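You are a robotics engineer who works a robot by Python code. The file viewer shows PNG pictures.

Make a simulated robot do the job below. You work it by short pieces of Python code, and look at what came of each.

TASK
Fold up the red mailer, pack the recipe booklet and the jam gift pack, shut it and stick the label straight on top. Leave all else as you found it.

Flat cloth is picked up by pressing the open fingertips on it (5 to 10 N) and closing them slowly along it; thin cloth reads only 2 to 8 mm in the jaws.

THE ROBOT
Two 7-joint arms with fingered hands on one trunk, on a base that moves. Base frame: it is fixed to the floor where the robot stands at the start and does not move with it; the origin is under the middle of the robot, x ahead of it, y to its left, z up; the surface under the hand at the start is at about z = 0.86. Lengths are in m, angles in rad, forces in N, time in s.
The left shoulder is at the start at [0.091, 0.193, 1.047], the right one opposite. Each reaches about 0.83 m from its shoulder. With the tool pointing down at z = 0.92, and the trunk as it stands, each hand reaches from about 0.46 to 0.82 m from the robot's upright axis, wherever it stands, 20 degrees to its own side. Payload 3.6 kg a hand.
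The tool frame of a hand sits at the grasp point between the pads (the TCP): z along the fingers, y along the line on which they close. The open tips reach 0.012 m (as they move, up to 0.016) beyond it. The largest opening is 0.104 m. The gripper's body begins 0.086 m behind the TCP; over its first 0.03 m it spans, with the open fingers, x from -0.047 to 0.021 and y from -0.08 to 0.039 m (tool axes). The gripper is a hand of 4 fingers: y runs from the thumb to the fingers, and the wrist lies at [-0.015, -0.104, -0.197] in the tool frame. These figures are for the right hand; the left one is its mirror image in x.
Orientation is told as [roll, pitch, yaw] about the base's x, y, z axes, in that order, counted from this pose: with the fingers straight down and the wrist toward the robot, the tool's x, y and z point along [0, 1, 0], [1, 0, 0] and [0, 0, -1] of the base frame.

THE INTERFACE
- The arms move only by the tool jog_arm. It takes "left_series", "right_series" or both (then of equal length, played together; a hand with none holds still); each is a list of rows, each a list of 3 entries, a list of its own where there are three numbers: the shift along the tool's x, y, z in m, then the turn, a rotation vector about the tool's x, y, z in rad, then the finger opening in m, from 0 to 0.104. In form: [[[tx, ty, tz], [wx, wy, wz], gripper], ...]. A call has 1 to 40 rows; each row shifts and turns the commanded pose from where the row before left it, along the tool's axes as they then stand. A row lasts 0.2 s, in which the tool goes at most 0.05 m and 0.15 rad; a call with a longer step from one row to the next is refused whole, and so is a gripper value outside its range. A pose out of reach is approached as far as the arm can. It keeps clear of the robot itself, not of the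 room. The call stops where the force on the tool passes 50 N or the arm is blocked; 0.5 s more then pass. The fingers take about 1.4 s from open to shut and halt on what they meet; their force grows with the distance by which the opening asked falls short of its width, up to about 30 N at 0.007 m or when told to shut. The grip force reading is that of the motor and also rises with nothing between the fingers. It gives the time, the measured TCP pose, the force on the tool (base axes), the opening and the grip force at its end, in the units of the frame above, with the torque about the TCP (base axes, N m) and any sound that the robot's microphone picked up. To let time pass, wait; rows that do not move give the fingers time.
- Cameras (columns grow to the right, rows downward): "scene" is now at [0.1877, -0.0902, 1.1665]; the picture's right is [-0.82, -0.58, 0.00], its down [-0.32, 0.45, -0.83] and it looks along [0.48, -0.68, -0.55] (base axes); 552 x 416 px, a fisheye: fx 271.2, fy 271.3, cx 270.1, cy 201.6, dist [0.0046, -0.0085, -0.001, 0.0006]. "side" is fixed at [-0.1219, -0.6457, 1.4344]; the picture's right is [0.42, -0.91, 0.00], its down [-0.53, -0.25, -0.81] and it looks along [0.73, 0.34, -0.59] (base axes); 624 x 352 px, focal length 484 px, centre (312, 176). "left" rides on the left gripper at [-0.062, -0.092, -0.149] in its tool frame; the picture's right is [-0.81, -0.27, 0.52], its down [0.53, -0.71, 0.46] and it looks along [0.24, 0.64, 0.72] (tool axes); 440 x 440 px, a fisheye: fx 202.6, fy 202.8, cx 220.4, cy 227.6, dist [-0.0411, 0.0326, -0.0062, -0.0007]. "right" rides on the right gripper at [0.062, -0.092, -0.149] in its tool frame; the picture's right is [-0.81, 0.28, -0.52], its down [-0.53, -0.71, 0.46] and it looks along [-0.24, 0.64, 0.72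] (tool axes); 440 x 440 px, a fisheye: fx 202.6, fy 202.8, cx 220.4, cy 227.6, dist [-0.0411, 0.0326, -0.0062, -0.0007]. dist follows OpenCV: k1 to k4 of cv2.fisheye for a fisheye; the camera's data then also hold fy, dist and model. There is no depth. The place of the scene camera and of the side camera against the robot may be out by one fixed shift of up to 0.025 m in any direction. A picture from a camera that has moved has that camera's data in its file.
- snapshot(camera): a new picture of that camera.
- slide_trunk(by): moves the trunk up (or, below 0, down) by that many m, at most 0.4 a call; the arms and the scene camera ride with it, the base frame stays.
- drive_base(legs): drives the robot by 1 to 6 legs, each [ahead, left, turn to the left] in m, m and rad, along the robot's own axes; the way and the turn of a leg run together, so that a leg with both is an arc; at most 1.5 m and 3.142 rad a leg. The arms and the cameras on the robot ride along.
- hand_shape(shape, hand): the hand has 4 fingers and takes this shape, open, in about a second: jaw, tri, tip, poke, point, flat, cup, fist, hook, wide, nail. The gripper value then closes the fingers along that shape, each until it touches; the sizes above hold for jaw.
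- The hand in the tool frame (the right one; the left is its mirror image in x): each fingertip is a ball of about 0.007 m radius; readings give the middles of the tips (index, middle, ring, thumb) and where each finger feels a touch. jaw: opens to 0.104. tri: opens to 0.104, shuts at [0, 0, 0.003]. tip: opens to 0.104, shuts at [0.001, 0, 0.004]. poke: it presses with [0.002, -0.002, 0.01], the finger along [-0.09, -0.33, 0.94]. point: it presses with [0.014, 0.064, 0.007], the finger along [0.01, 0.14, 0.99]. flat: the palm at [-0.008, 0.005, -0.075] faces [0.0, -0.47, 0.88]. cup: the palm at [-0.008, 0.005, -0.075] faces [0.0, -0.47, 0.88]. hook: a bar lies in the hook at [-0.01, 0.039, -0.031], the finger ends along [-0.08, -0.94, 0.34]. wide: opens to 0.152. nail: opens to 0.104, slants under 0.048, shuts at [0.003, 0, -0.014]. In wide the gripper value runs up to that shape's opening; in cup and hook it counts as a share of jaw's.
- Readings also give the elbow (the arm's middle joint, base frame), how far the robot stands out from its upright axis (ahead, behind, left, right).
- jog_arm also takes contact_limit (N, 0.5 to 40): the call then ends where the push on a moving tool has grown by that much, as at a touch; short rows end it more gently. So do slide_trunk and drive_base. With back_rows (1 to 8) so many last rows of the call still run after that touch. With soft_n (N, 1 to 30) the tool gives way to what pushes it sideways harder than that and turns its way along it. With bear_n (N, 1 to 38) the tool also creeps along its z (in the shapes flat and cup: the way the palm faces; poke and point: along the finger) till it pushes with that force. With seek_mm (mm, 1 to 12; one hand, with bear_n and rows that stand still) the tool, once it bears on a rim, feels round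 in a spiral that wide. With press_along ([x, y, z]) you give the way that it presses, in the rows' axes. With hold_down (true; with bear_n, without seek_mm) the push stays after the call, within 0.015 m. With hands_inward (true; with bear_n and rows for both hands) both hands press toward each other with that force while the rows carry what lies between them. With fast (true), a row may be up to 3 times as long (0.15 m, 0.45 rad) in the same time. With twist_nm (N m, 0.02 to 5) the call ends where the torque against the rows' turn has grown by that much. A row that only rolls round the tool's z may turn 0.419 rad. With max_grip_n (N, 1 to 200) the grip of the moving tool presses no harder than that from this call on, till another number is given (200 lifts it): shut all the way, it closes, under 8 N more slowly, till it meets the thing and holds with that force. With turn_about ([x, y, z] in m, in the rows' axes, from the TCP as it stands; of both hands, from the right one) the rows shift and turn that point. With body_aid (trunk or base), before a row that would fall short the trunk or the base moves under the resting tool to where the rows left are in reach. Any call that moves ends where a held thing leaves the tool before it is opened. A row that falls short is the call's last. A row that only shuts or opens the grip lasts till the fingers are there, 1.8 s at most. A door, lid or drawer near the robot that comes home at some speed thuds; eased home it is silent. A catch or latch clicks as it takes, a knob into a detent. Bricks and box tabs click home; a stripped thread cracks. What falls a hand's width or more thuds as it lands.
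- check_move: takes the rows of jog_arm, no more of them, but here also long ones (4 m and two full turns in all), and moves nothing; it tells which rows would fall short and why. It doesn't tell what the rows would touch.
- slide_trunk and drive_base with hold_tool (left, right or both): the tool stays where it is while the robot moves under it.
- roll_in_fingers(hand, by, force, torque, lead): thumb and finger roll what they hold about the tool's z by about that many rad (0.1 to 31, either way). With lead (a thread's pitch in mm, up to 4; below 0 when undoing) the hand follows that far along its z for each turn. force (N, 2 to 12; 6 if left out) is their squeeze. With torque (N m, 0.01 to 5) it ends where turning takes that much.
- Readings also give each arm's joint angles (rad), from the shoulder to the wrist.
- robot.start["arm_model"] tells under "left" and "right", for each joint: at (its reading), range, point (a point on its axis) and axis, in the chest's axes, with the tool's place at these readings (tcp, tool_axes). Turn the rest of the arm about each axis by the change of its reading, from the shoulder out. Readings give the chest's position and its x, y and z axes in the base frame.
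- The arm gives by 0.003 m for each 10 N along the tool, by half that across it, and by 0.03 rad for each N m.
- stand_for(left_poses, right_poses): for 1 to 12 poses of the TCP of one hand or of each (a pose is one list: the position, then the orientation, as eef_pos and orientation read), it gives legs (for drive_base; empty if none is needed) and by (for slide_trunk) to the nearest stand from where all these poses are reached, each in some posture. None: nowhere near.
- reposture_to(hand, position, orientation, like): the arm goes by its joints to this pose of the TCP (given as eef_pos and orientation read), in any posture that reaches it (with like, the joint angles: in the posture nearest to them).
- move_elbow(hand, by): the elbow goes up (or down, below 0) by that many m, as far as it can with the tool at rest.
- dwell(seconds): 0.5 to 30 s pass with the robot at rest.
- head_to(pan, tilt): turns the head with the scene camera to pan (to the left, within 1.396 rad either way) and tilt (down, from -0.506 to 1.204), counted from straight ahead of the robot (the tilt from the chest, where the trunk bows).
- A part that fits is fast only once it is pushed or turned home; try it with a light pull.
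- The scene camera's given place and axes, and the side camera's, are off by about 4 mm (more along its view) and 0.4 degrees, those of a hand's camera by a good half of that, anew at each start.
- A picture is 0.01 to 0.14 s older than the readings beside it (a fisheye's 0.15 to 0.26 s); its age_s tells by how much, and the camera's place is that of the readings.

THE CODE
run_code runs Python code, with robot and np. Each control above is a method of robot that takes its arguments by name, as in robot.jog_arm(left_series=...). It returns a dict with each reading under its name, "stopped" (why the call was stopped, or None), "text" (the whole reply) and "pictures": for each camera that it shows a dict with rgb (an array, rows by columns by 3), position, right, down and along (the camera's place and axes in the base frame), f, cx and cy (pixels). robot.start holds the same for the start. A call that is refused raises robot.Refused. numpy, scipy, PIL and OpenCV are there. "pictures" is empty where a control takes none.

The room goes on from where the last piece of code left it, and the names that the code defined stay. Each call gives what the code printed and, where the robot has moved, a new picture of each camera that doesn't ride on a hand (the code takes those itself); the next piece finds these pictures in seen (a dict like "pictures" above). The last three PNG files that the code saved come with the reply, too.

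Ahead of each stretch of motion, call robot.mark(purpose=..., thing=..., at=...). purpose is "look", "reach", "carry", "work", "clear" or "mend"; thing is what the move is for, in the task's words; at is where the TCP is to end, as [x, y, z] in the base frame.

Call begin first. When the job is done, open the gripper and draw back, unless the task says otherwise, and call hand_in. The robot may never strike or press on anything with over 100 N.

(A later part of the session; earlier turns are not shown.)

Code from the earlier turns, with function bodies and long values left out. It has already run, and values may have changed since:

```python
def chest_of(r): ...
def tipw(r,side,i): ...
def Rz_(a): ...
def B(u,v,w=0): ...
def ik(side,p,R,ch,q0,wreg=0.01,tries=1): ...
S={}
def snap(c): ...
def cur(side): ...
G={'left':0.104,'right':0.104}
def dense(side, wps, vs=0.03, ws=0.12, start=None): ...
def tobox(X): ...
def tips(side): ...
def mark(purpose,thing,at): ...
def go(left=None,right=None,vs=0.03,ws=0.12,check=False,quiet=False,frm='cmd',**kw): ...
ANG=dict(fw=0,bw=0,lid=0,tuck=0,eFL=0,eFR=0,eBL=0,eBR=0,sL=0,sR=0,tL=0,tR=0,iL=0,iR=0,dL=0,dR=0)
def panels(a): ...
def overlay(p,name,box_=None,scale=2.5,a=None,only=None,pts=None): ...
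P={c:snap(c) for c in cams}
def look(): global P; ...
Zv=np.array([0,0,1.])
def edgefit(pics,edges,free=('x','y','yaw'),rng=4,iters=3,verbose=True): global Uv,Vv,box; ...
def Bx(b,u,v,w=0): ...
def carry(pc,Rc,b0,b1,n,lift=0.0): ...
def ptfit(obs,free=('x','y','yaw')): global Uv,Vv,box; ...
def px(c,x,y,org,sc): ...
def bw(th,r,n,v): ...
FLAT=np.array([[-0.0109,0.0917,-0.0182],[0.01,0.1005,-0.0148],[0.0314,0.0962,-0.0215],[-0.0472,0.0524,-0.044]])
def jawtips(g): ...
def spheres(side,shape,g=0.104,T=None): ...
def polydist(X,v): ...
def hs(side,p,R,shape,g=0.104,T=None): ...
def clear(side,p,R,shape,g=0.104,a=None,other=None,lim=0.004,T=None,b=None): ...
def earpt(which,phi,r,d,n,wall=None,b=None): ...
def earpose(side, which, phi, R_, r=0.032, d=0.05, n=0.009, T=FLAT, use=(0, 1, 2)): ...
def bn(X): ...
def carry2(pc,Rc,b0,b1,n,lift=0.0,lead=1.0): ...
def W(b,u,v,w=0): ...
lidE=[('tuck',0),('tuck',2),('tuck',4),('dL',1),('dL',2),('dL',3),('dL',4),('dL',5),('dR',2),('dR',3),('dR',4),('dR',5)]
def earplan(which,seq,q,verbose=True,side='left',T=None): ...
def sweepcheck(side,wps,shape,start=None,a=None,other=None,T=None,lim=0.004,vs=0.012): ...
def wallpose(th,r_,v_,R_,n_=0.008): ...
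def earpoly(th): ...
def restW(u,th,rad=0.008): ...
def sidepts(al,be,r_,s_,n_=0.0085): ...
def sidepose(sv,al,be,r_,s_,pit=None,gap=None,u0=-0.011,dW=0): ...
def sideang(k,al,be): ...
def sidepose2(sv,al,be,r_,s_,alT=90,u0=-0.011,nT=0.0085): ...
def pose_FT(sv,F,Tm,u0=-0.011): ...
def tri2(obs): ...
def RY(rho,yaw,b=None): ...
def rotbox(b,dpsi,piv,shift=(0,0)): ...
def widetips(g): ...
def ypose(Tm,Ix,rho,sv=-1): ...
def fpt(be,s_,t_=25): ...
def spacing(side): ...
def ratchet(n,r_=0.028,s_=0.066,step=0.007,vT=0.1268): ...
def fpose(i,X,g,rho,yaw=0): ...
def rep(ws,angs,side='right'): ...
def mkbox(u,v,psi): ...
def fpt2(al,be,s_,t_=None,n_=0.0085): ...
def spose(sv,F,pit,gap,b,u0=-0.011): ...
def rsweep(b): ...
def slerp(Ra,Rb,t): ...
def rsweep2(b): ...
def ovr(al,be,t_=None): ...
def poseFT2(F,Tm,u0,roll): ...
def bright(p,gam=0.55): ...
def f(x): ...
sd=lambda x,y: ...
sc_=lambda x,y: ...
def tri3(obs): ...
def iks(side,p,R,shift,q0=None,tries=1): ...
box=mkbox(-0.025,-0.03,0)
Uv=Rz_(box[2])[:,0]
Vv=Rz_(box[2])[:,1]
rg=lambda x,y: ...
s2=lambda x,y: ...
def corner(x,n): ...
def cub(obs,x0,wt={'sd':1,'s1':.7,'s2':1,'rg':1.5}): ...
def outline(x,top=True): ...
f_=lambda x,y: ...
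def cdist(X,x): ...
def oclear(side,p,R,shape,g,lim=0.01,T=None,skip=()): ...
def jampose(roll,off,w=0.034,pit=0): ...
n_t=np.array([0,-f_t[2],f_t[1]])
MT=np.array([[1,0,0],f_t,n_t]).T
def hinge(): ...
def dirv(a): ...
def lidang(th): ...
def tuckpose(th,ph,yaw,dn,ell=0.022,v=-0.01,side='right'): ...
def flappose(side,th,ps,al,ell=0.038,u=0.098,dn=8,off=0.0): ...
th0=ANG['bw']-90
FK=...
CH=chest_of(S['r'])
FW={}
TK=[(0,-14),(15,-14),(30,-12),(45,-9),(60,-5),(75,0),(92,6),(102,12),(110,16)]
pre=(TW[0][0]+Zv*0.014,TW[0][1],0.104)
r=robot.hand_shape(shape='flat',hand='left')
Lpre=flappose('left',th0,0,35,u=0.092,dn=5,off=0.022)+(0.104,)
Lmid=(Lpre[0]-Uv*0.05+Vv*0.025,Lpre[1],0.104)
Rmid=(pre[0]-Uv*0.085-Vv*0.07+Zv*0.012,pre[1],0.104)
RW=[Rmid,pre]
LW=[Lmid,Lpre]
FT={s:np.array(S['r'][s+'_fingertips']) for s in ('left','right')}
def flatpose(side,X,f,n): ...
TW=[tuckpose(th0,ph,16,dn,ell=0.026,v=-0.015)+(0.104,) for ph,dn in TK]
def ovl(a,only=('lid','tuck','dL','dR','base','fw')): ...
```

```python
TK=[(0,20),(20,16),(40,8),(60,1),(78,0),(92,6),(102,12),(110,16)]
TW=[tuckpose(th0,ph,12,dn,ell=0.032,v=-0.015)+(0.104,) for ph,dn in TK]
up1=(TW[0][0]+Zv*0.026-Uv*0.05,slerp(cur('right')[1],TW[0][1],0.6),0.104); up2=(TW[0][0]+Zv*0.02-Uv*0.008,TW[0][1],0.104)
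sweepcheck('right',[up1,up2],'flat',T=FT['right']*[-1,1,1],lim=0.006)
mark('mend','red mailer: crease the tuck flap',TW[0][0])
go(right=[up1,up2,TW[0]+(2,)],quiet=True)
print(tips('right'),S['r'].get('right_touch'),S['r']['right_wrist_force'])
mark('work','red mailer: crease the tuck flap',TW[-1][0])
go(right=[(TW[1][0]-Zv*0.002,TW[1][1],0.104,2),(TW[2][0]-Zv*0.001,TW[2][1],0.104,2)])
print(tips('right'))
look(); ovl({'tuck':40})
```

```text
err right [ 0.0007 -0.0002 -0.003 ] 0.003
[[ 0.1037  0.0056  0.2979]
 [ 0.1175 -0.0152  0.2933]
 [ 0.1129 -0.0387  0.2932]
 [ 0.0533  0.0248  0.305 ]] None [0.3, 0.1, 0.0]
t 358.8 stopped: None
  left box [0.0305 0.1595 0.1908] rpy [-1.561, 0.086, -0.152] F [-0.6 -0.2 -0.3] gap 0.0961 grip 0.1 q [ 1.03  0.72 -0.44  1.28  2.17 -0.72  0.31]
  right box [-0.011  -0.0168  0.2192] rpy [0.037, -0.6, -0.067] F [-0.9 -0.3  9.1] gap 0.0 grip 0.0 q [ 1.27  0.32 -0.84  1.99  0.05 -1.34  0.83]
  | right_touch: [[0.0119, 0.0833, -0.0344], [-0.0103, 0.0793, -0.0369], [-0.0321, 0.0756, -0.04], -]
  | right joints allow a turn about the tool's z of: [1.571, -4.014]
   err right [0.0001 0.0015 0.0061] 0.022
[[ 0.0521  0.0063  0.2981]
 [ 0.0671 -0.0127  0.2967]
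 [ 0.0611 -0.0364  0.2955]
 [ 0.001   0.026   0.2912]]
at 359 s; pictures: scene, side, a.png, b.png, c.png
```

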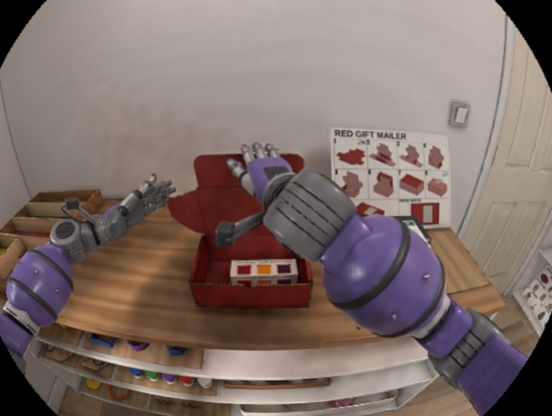

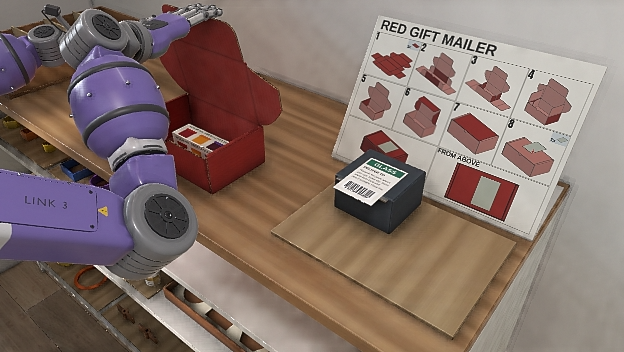

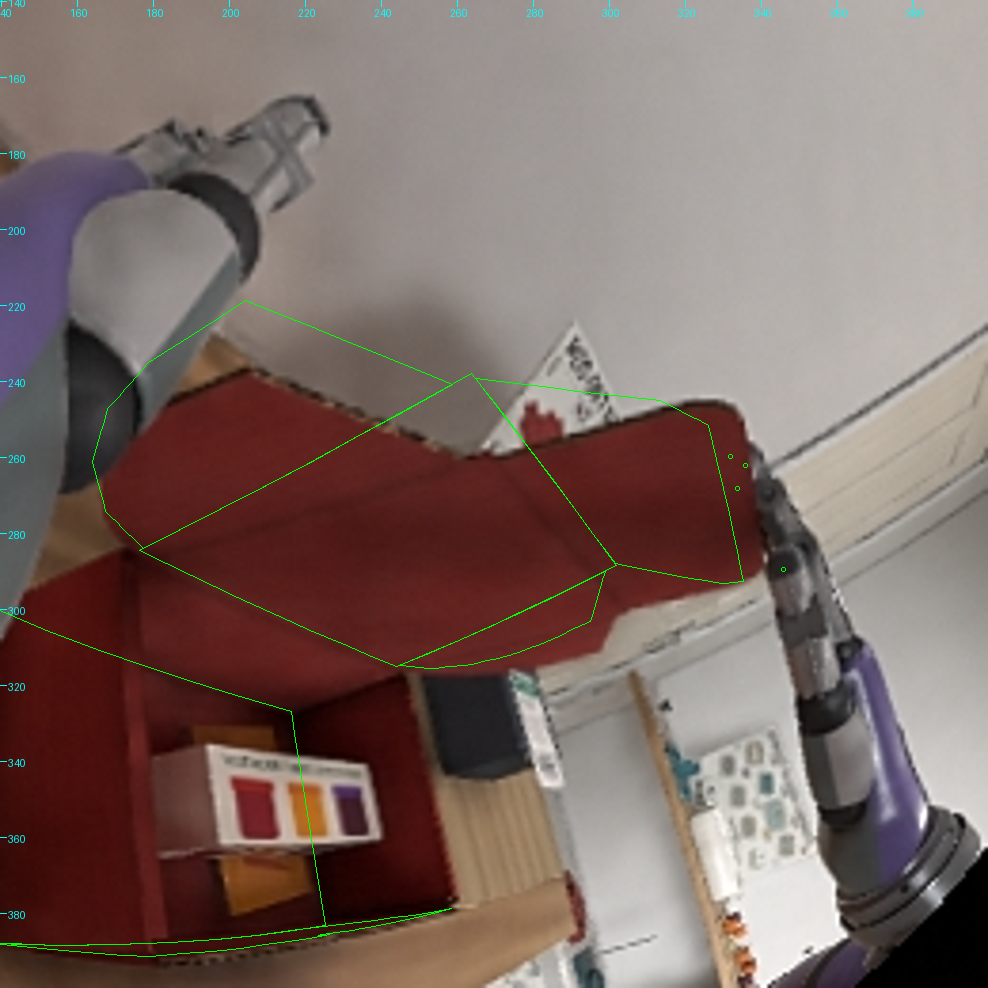

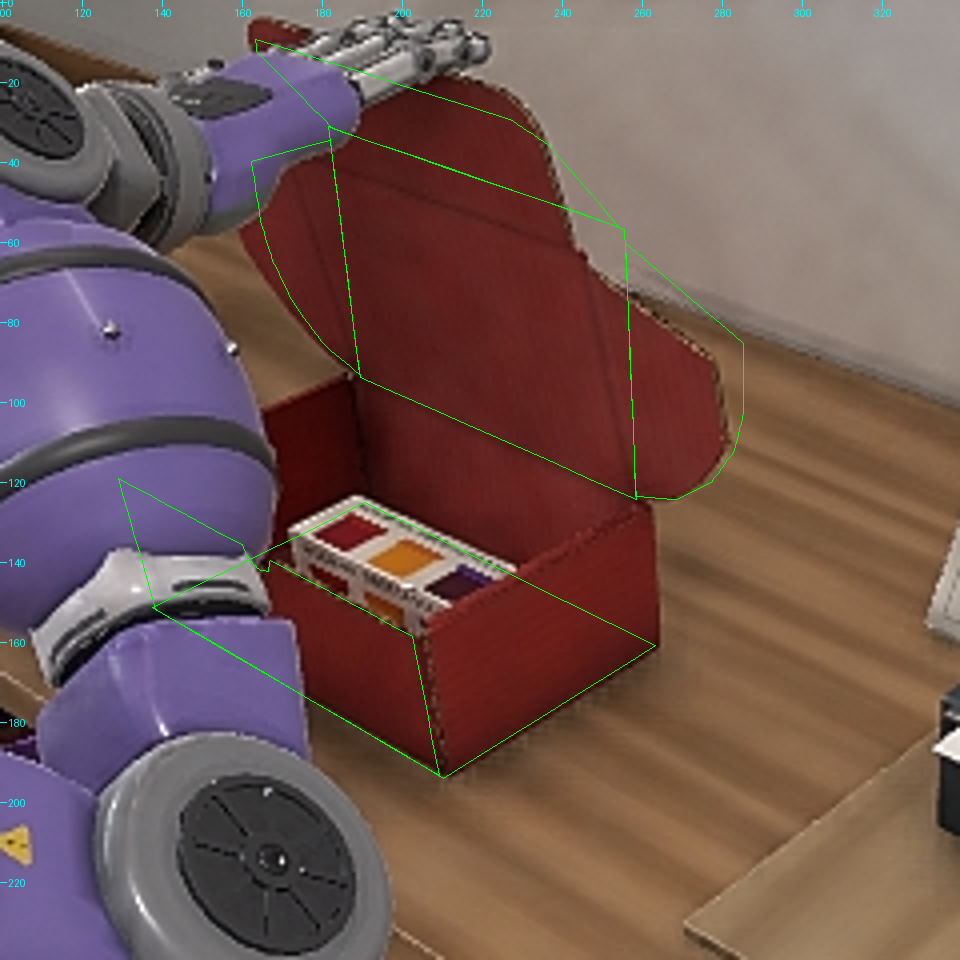

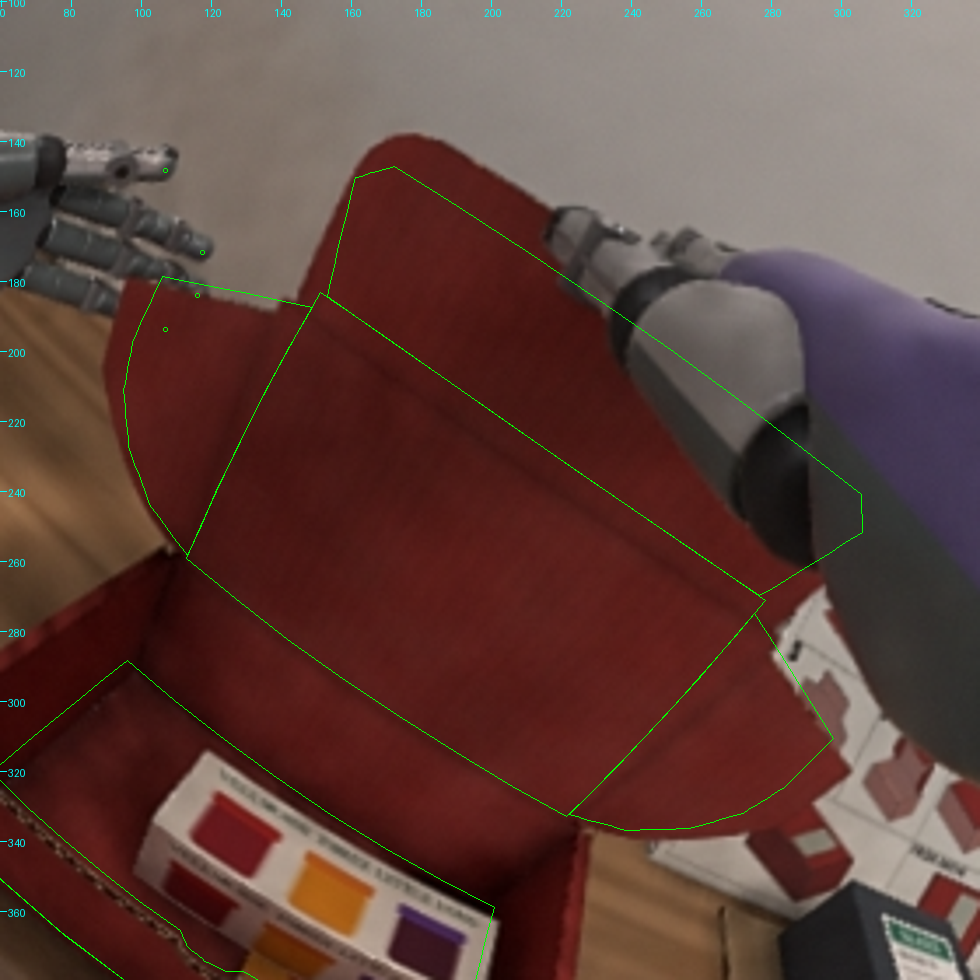

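```python
ANG['lid']=12; ANG['tuck']=8
LE=[('tuck',0),('tuck',1),('tuck',3),('tuck',4),('dL',5),('dR',2),('dR',3),('dR',4),('dR',5)]
edgefit([P['scene'],P['side'],P['left'],P['right']],LE,('lid','tuck'),rng=6)
edgefit([P['scene'],P['side'],P['left'],P['right']],LE,('lid','tuck'),rng=3)
ovl({})
pc,Rc=cur('right'); print([tobox(pc+Rc@np.array(t)).round(4) for t in S['r']['right_touch'][:3]], panels(ANG)['tuck'][2].round(4), S['r']['right_fingertips'], S['r']['right_torque'])
```

```text
fit {'lid': 12.0, 'tuck': 3.9} n 184 med 0.74 bench [-0.0159 -0.0311] yaw -0.4
fit {'lid': 12.0, 'tuck': 3.6} n 191 med 0.71 bench [-0.0159 -0.0311] yaw -0.4
[array([0.0352, 0.0028, 0.295 ]), array([ 0.0352, -0.0198,  0.2941]), array([ 0.035 , -0.0422,  0.2939])] [ 0.034  -0.09    0.2948] [[0.0119, 0.0993, -0.0272], [-0.0098, 0.1077, -0.0206], [-0.0318, 0.0985, -0.0262], [0.0415, 0.057, -0.0467]] [-0.07, -0.48, 0.01]
at 359 s; pictures: a.png, b.png, c.png
```

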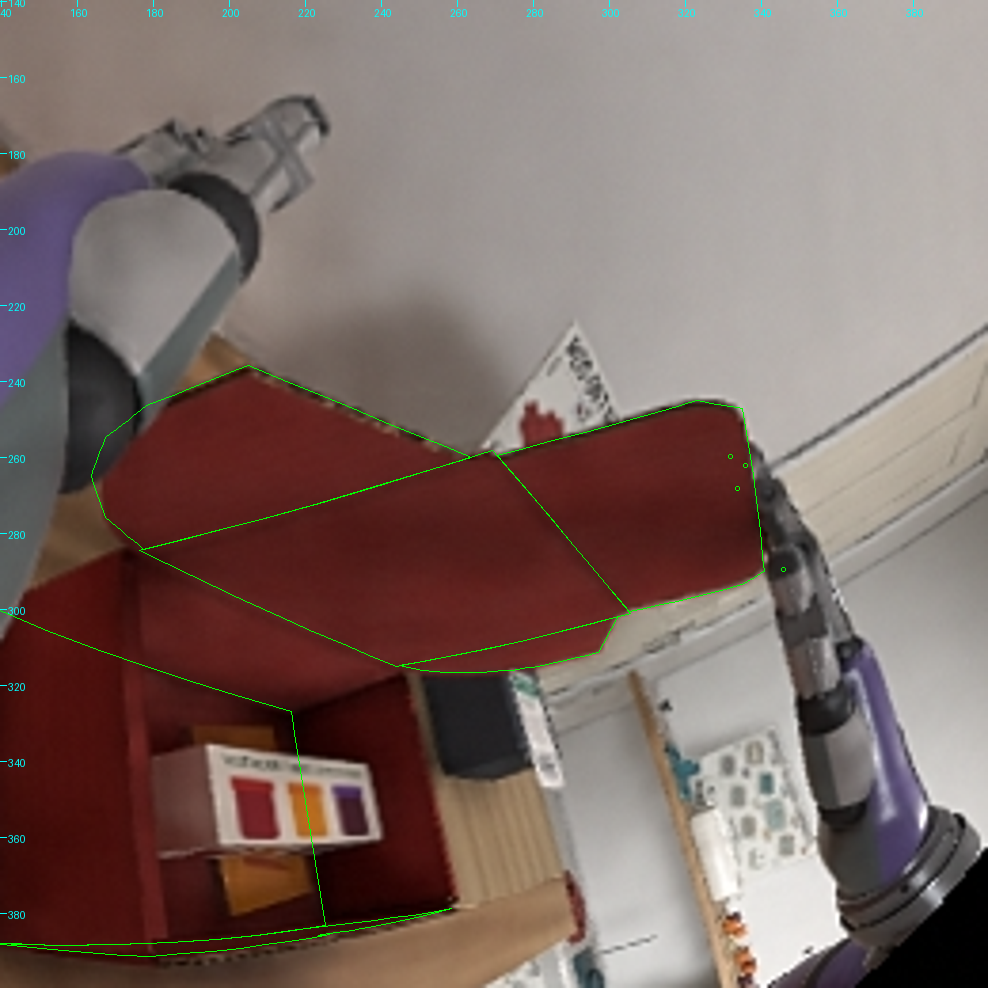

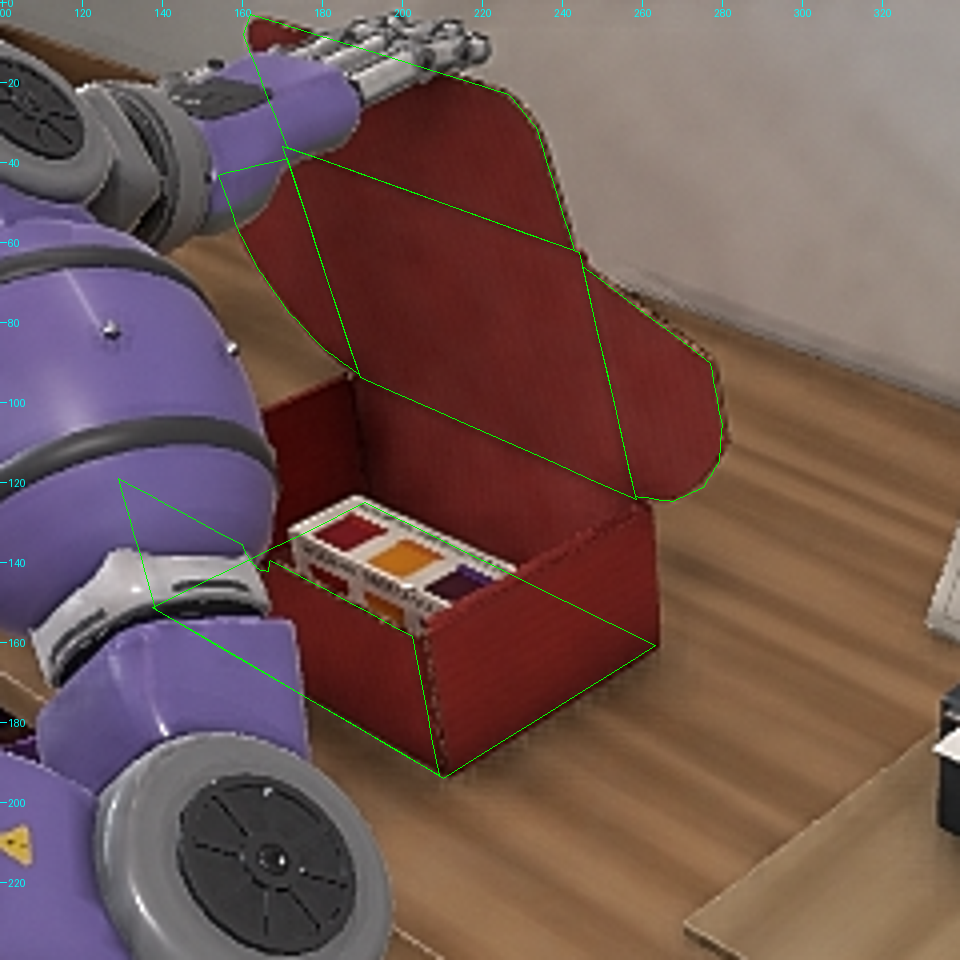

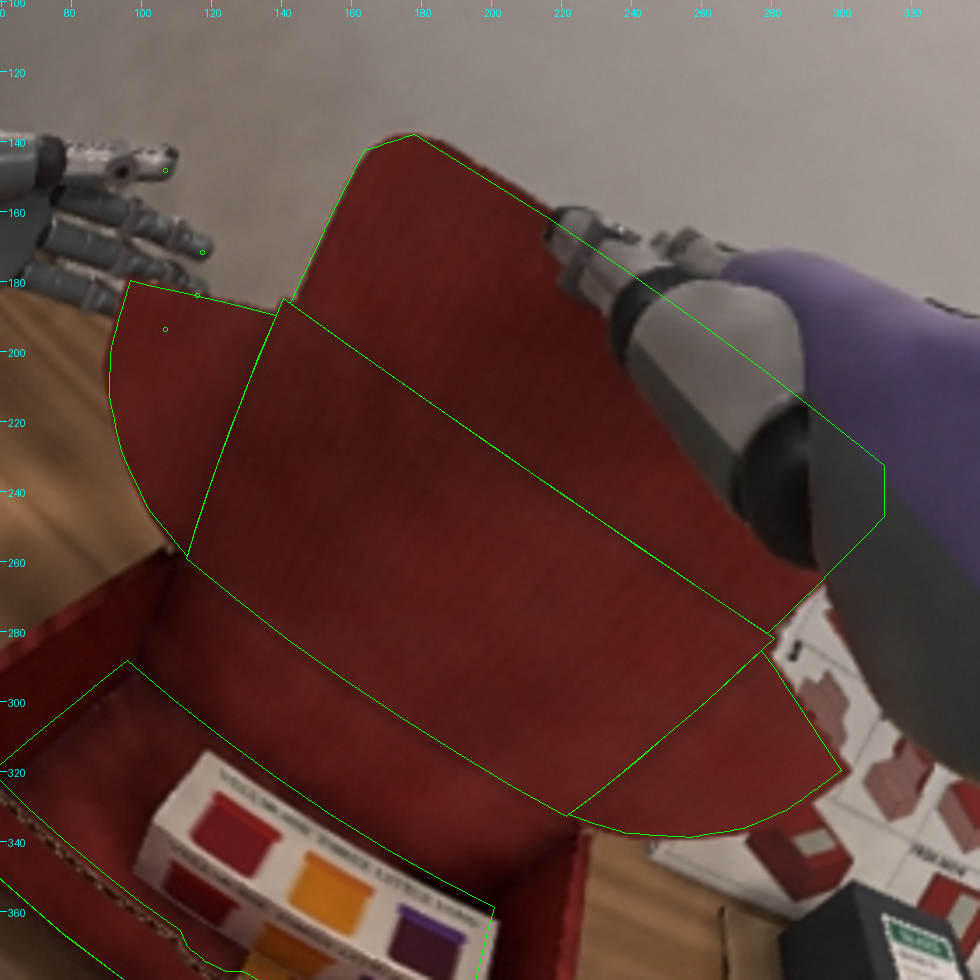

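```python
go(right=[TW[3]+(3,),TW[4]+(2,)])
print(tips('right'))
look(); ANG['lid']=3; ANG['tuck']=72
LE2=[('tuck',0),('tuck',4),('dL',5),('dR',2),('dR',3),('dR',4),('dR',5)]
ovl({})
```

```text
t 360.3 stopped: None
  left box [0.031  0.1596 0.1912] rpy [-1.561, 0.085, -0.152] F [0.9 0.  0.6] gap 0.0961 grip 0.1 q [ 1.03  0.72 -0.44  1.29  2.17 -0.72  0.31]
  right box [-0.0311 -0.0182  0.1703] rpy [-0.002, -0.727, -0.04] F [-1.9  0.1  3.1] gap 0.0959 grip 0.1 q [ 1.09  0.38 -0.93  2.05 -0.23 -1.18  0.94]
  | right_touch: [[0.0119, 0.0776, -0.0295], -, [-0.0319, 0.0707, -0.0361], -]
  | right joints allow a turn about the tool's z of: [1.571, -5.236]
   err right [-0.0034  0.0001  0.0028] 0.013
[[ 0.0203  0.0044  0.2468]
 [ 0.0354 -0.0146  0.2547]
 [ 0.0321 -0.0382  0.2468]
 [-0.0287  0.0249  0.243 ]]
at 360 s; pictures: scene, side, a.png, b.png, c.png
```

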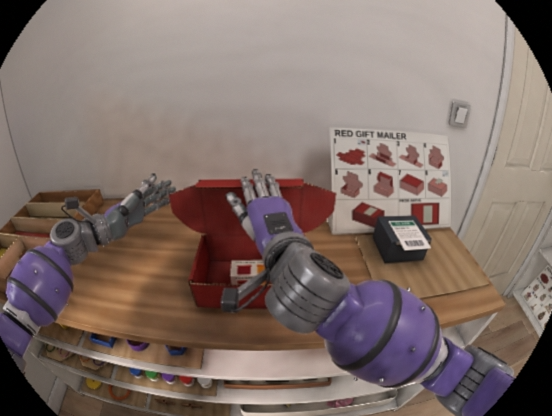

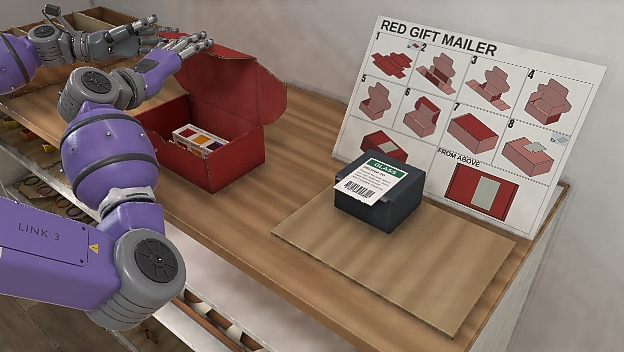

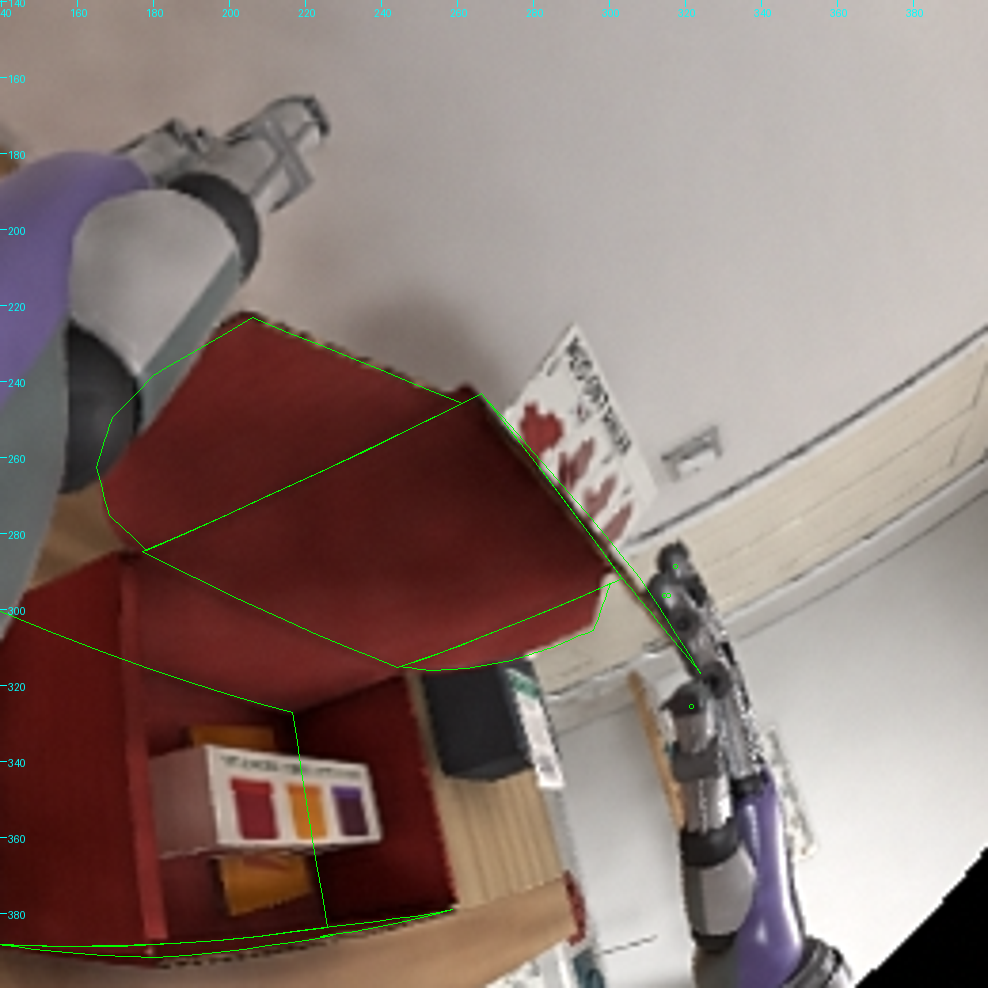

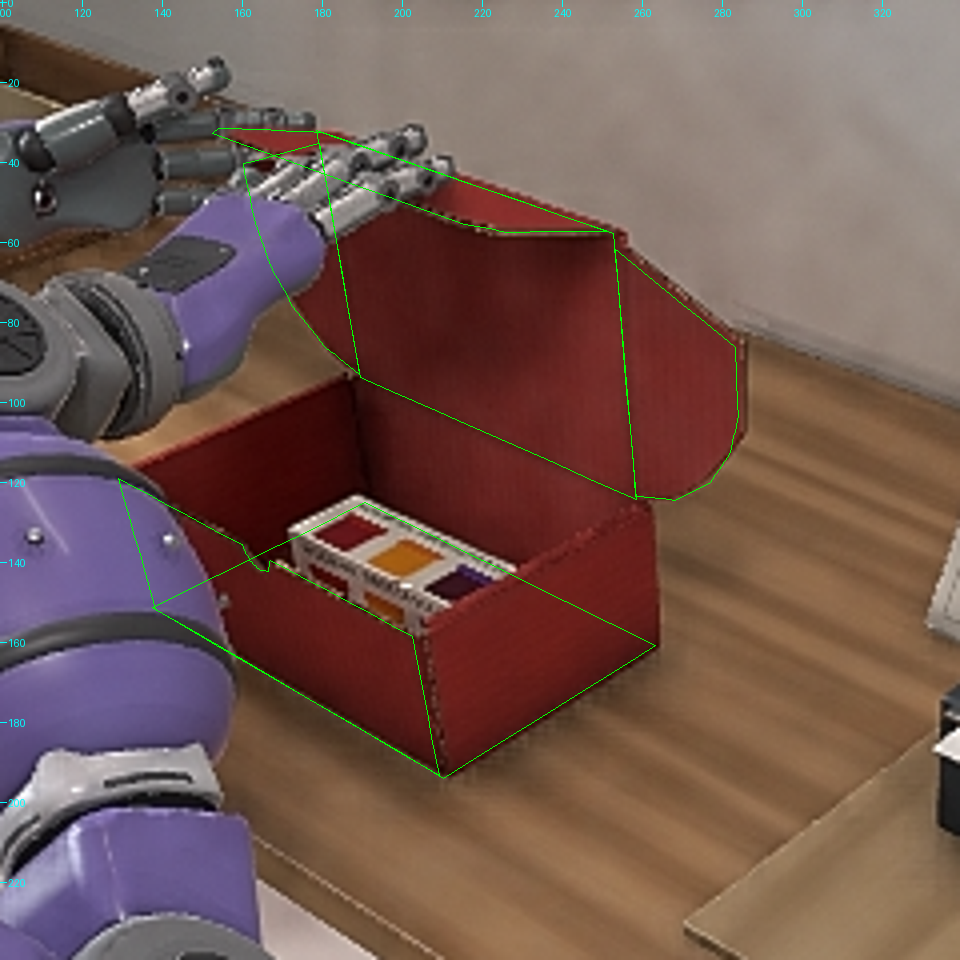

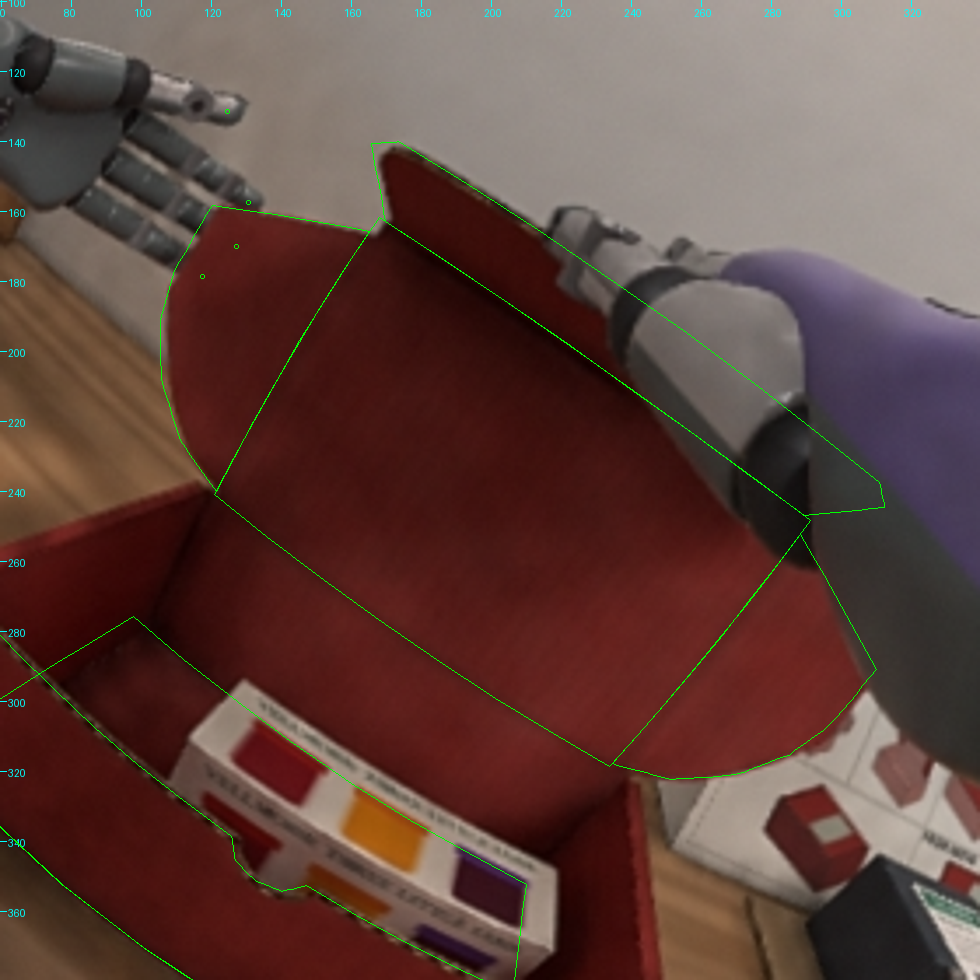

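```python
go(right=[TW[5]+(2,),TW[6]+(1,),TW[7]+(1,),TW[7]+(2,)])
print(tips('right'))
look(); ANG['lid']=1; ANG['tuck']=108
edgefit([P['scene'],P['side'],P['left'],P['right']],LE2[2:],('lid',),rng=5)
ovl({})
```

```text
t 362.1 stopped: None
  left box [0.031  0.1595 0.1908] rpy [-1.561, 0.086, -0.152] F [-0.3 -0.5  0.3] gap 0.0961 grip 0.1 q [ 1.03  0.72 -0.44  1.29  2.17 -0.72  0.31]
  right box [-0.0528 -0.0181  0.1594] rpy [0.06, -0.464, -0.08] F [-0.6 -1.1  5.3] gap 0.0959 grip 0.1 q [ 1.16  0.34 -0.87  2.06  0.06 -1.42  0.86]
  | left_mean force: [-0.05, 0.04, -0.1]
  | right_mean force: [-0.47, 0.11, 5.34]
  | right_touch: [[0.0111, 0.0929, -0.0184], [-0.0106, 0.1046, -0.0151], [-0.033, 0.0962, -0.0204], -]
  | right joints allow a turn about the tool's z of: [1.396, -4.014]
   err right [-0.0019  0.0002  0.0023] 0.023
[[ 0.0183  0.0057  0.2238]
 [ 0.0345 -0.0153  0.2249]
 [ 0.0297 -0.039   0.2249]
 [-0.031   0.025   0.2288]]
fit {'lid': 5.4} n 119 med 0.64 bench [-0.0159 -0.0311] yaw -0.4
at 362 s; pictures: scene, side, a.png, b.png, c.png
```

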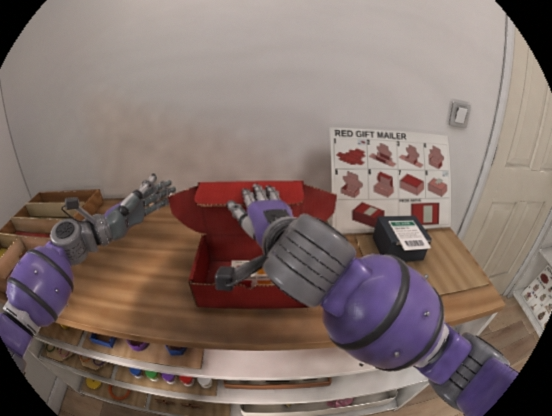

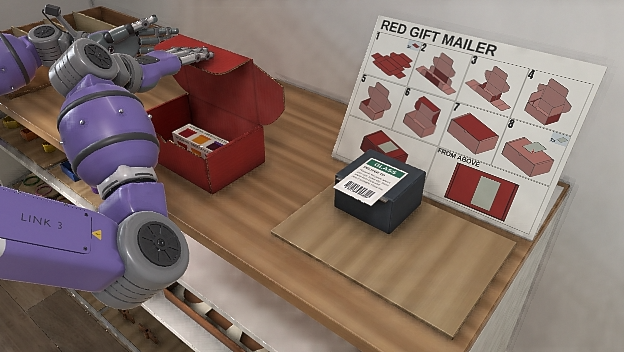

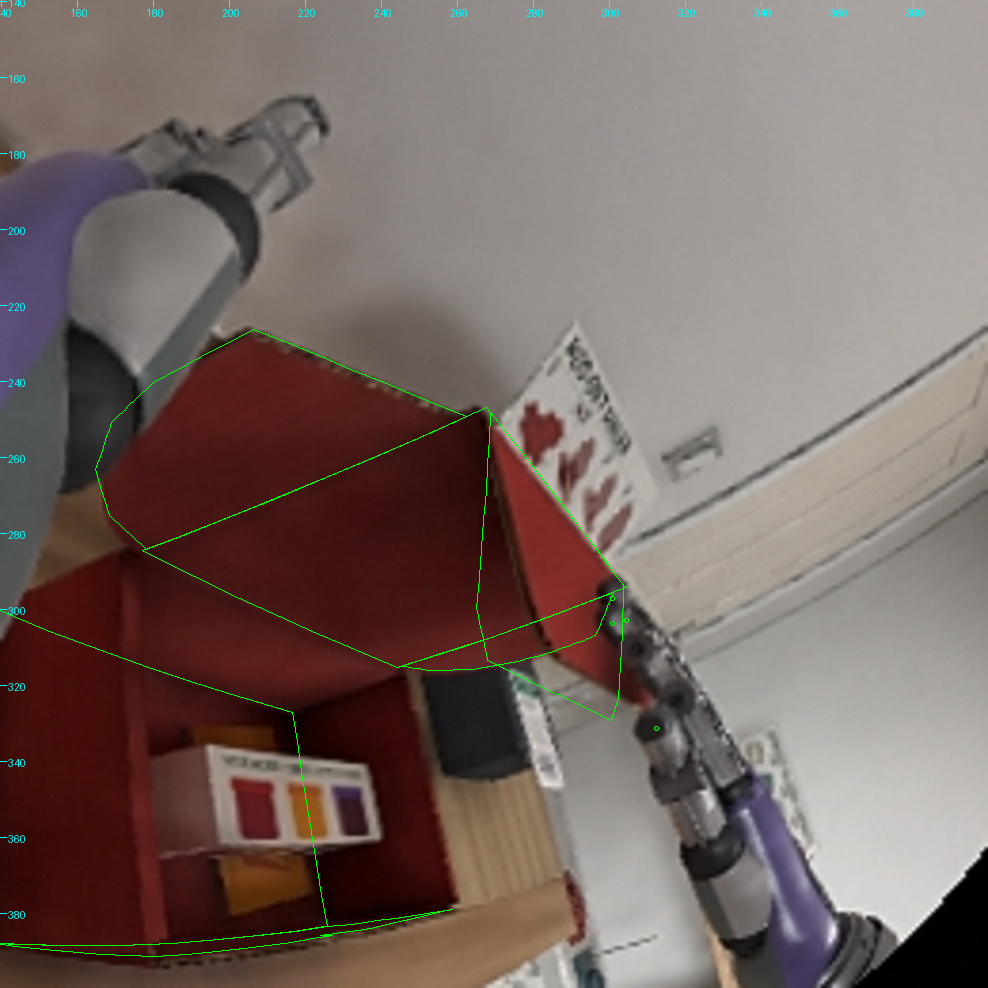

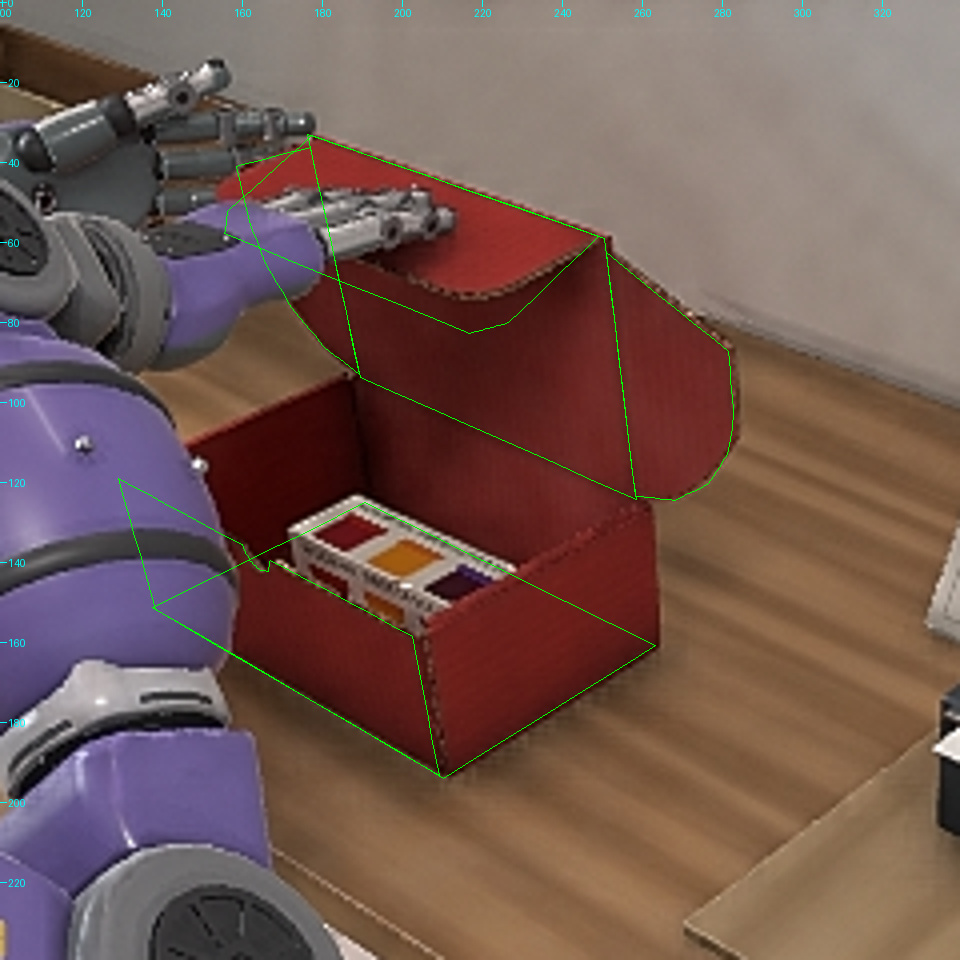

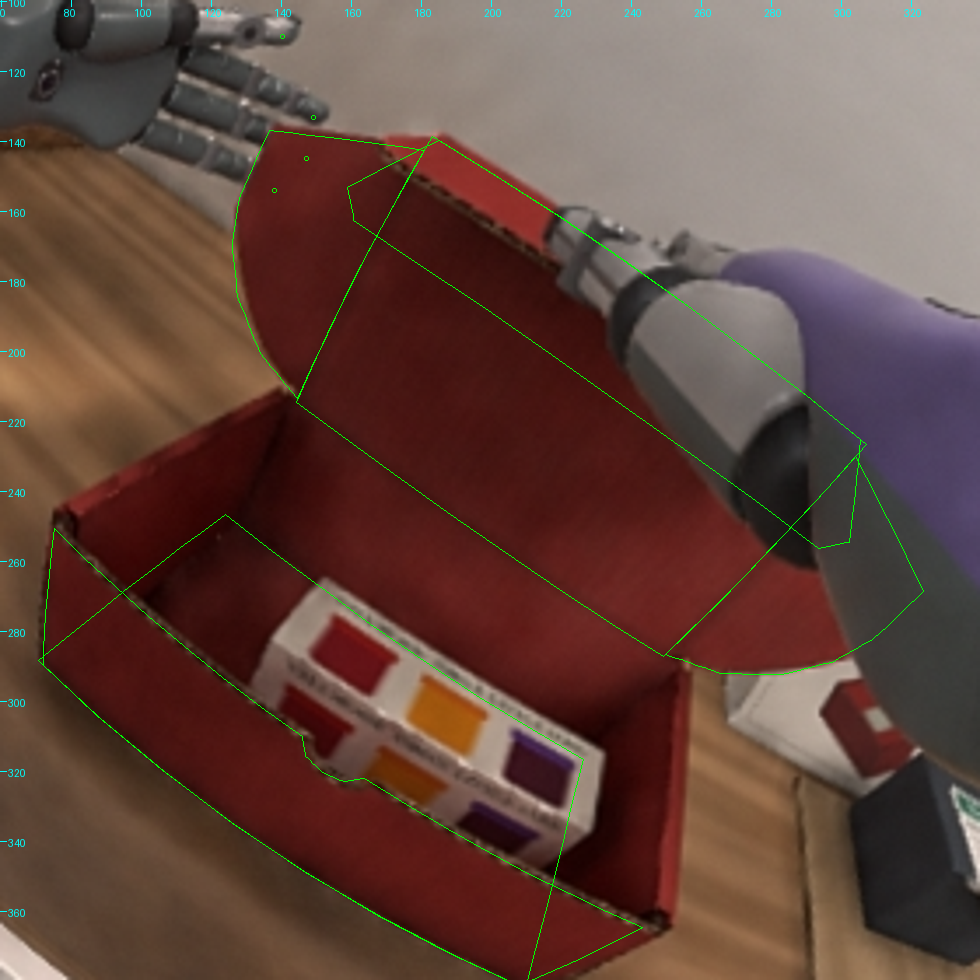

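```python
pe=TW[7][0]-Zv*0.007+Uv*0.003
Rpre=flappose('right',th0,0,35,u=0.092,dn=5,off=0.022)+(0.104,)
Ra=TW[7][1]
w1=(pe+Zv*0.04-Uv*0.025,Ra,0.104,2); w2=(pe+Zv*0.07-Uv*0.075-Vv*0.045,slerp(Ra,Rpre[1],0.2),0.104,3); w3=(Rpre[0]-Uv*0.085-Vv*0.015+Zv*0.02,slerp(Ra,Rpre[1],0.8),0.104)
TR_=FT['right']*[-1,1,1]
D=dense('right',[w1,w2,w3,Rpre],0.012,0.06,(pe,Ra))
for i,(p_,R_,g_) in enumerate(D):
    s=clear('right',p_,R_,'flat',a={'lid':0,'tuck':42},T=TR_,lim=0.008)
    if s: print(i,s)
go(right=[(pe,Ra,0.104,2),(pe,Ra,0.104,1)],quiet=True)
p0=snap('left')
mark('reach','red mailer: dust flaps',Rpre[0])
go(right=[w1,w2,w3,Rpre],vs=0.035,ws=0.14)
look(); ANG['lid']=0; ANG['tuck']=42
edgefit([P['scene'],P['side'],P['left'],P['right']],lidE,('lid','tuck'),rng=8)
edgefit([P['scene'],P['side'],P['left'],P['right']],lidE,('lid','tuck','x','y','yaw'),rng=3)
ovl({})
```

```text
24 dR:middle 7
   err right [-0.0023  0.0011  0.0024] 0.019
t 367.0 stopped: None
  left box [0.031  0.1595 0.1908] rpy [-1.561, 0.086, -0.152] F [ 0.5  0.3 -0.7] gap 0.0961 grip 0.1 q [ 1.03  0.72 -0.44  1.28  2.17 -0.72  0.31]
  right box [ 0.0253 -0.1526  0.1941] rpy [1.562, 0.08, -0.359] F [0.  0.3 0.5] gap 0.0001 grip 0.0 q [ 0.92  0.36 -0.06  1.43  1.55 -0.91  0.57]
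  | right joints allow a turn about the tool's z of: [1.92, -1.222]
   err right [-0.0013  0.0019  0.0021] 0.007
fit {'lid': 1.3, 'tuck': 54.5} n 262 med 0.51 bench [-0.0159 -0.0311] yaw -0.4
fit {'lid': 1.6, 'tuck': 54.3, 'x': -0.6, 'y': -2.3, 'yaw': 0.5} n 269 med 0.41 bench [-0.0159 -0.0334] yaw -0.2
at 367 s; pictures: scene, side, a.png, b.png, c.png
```

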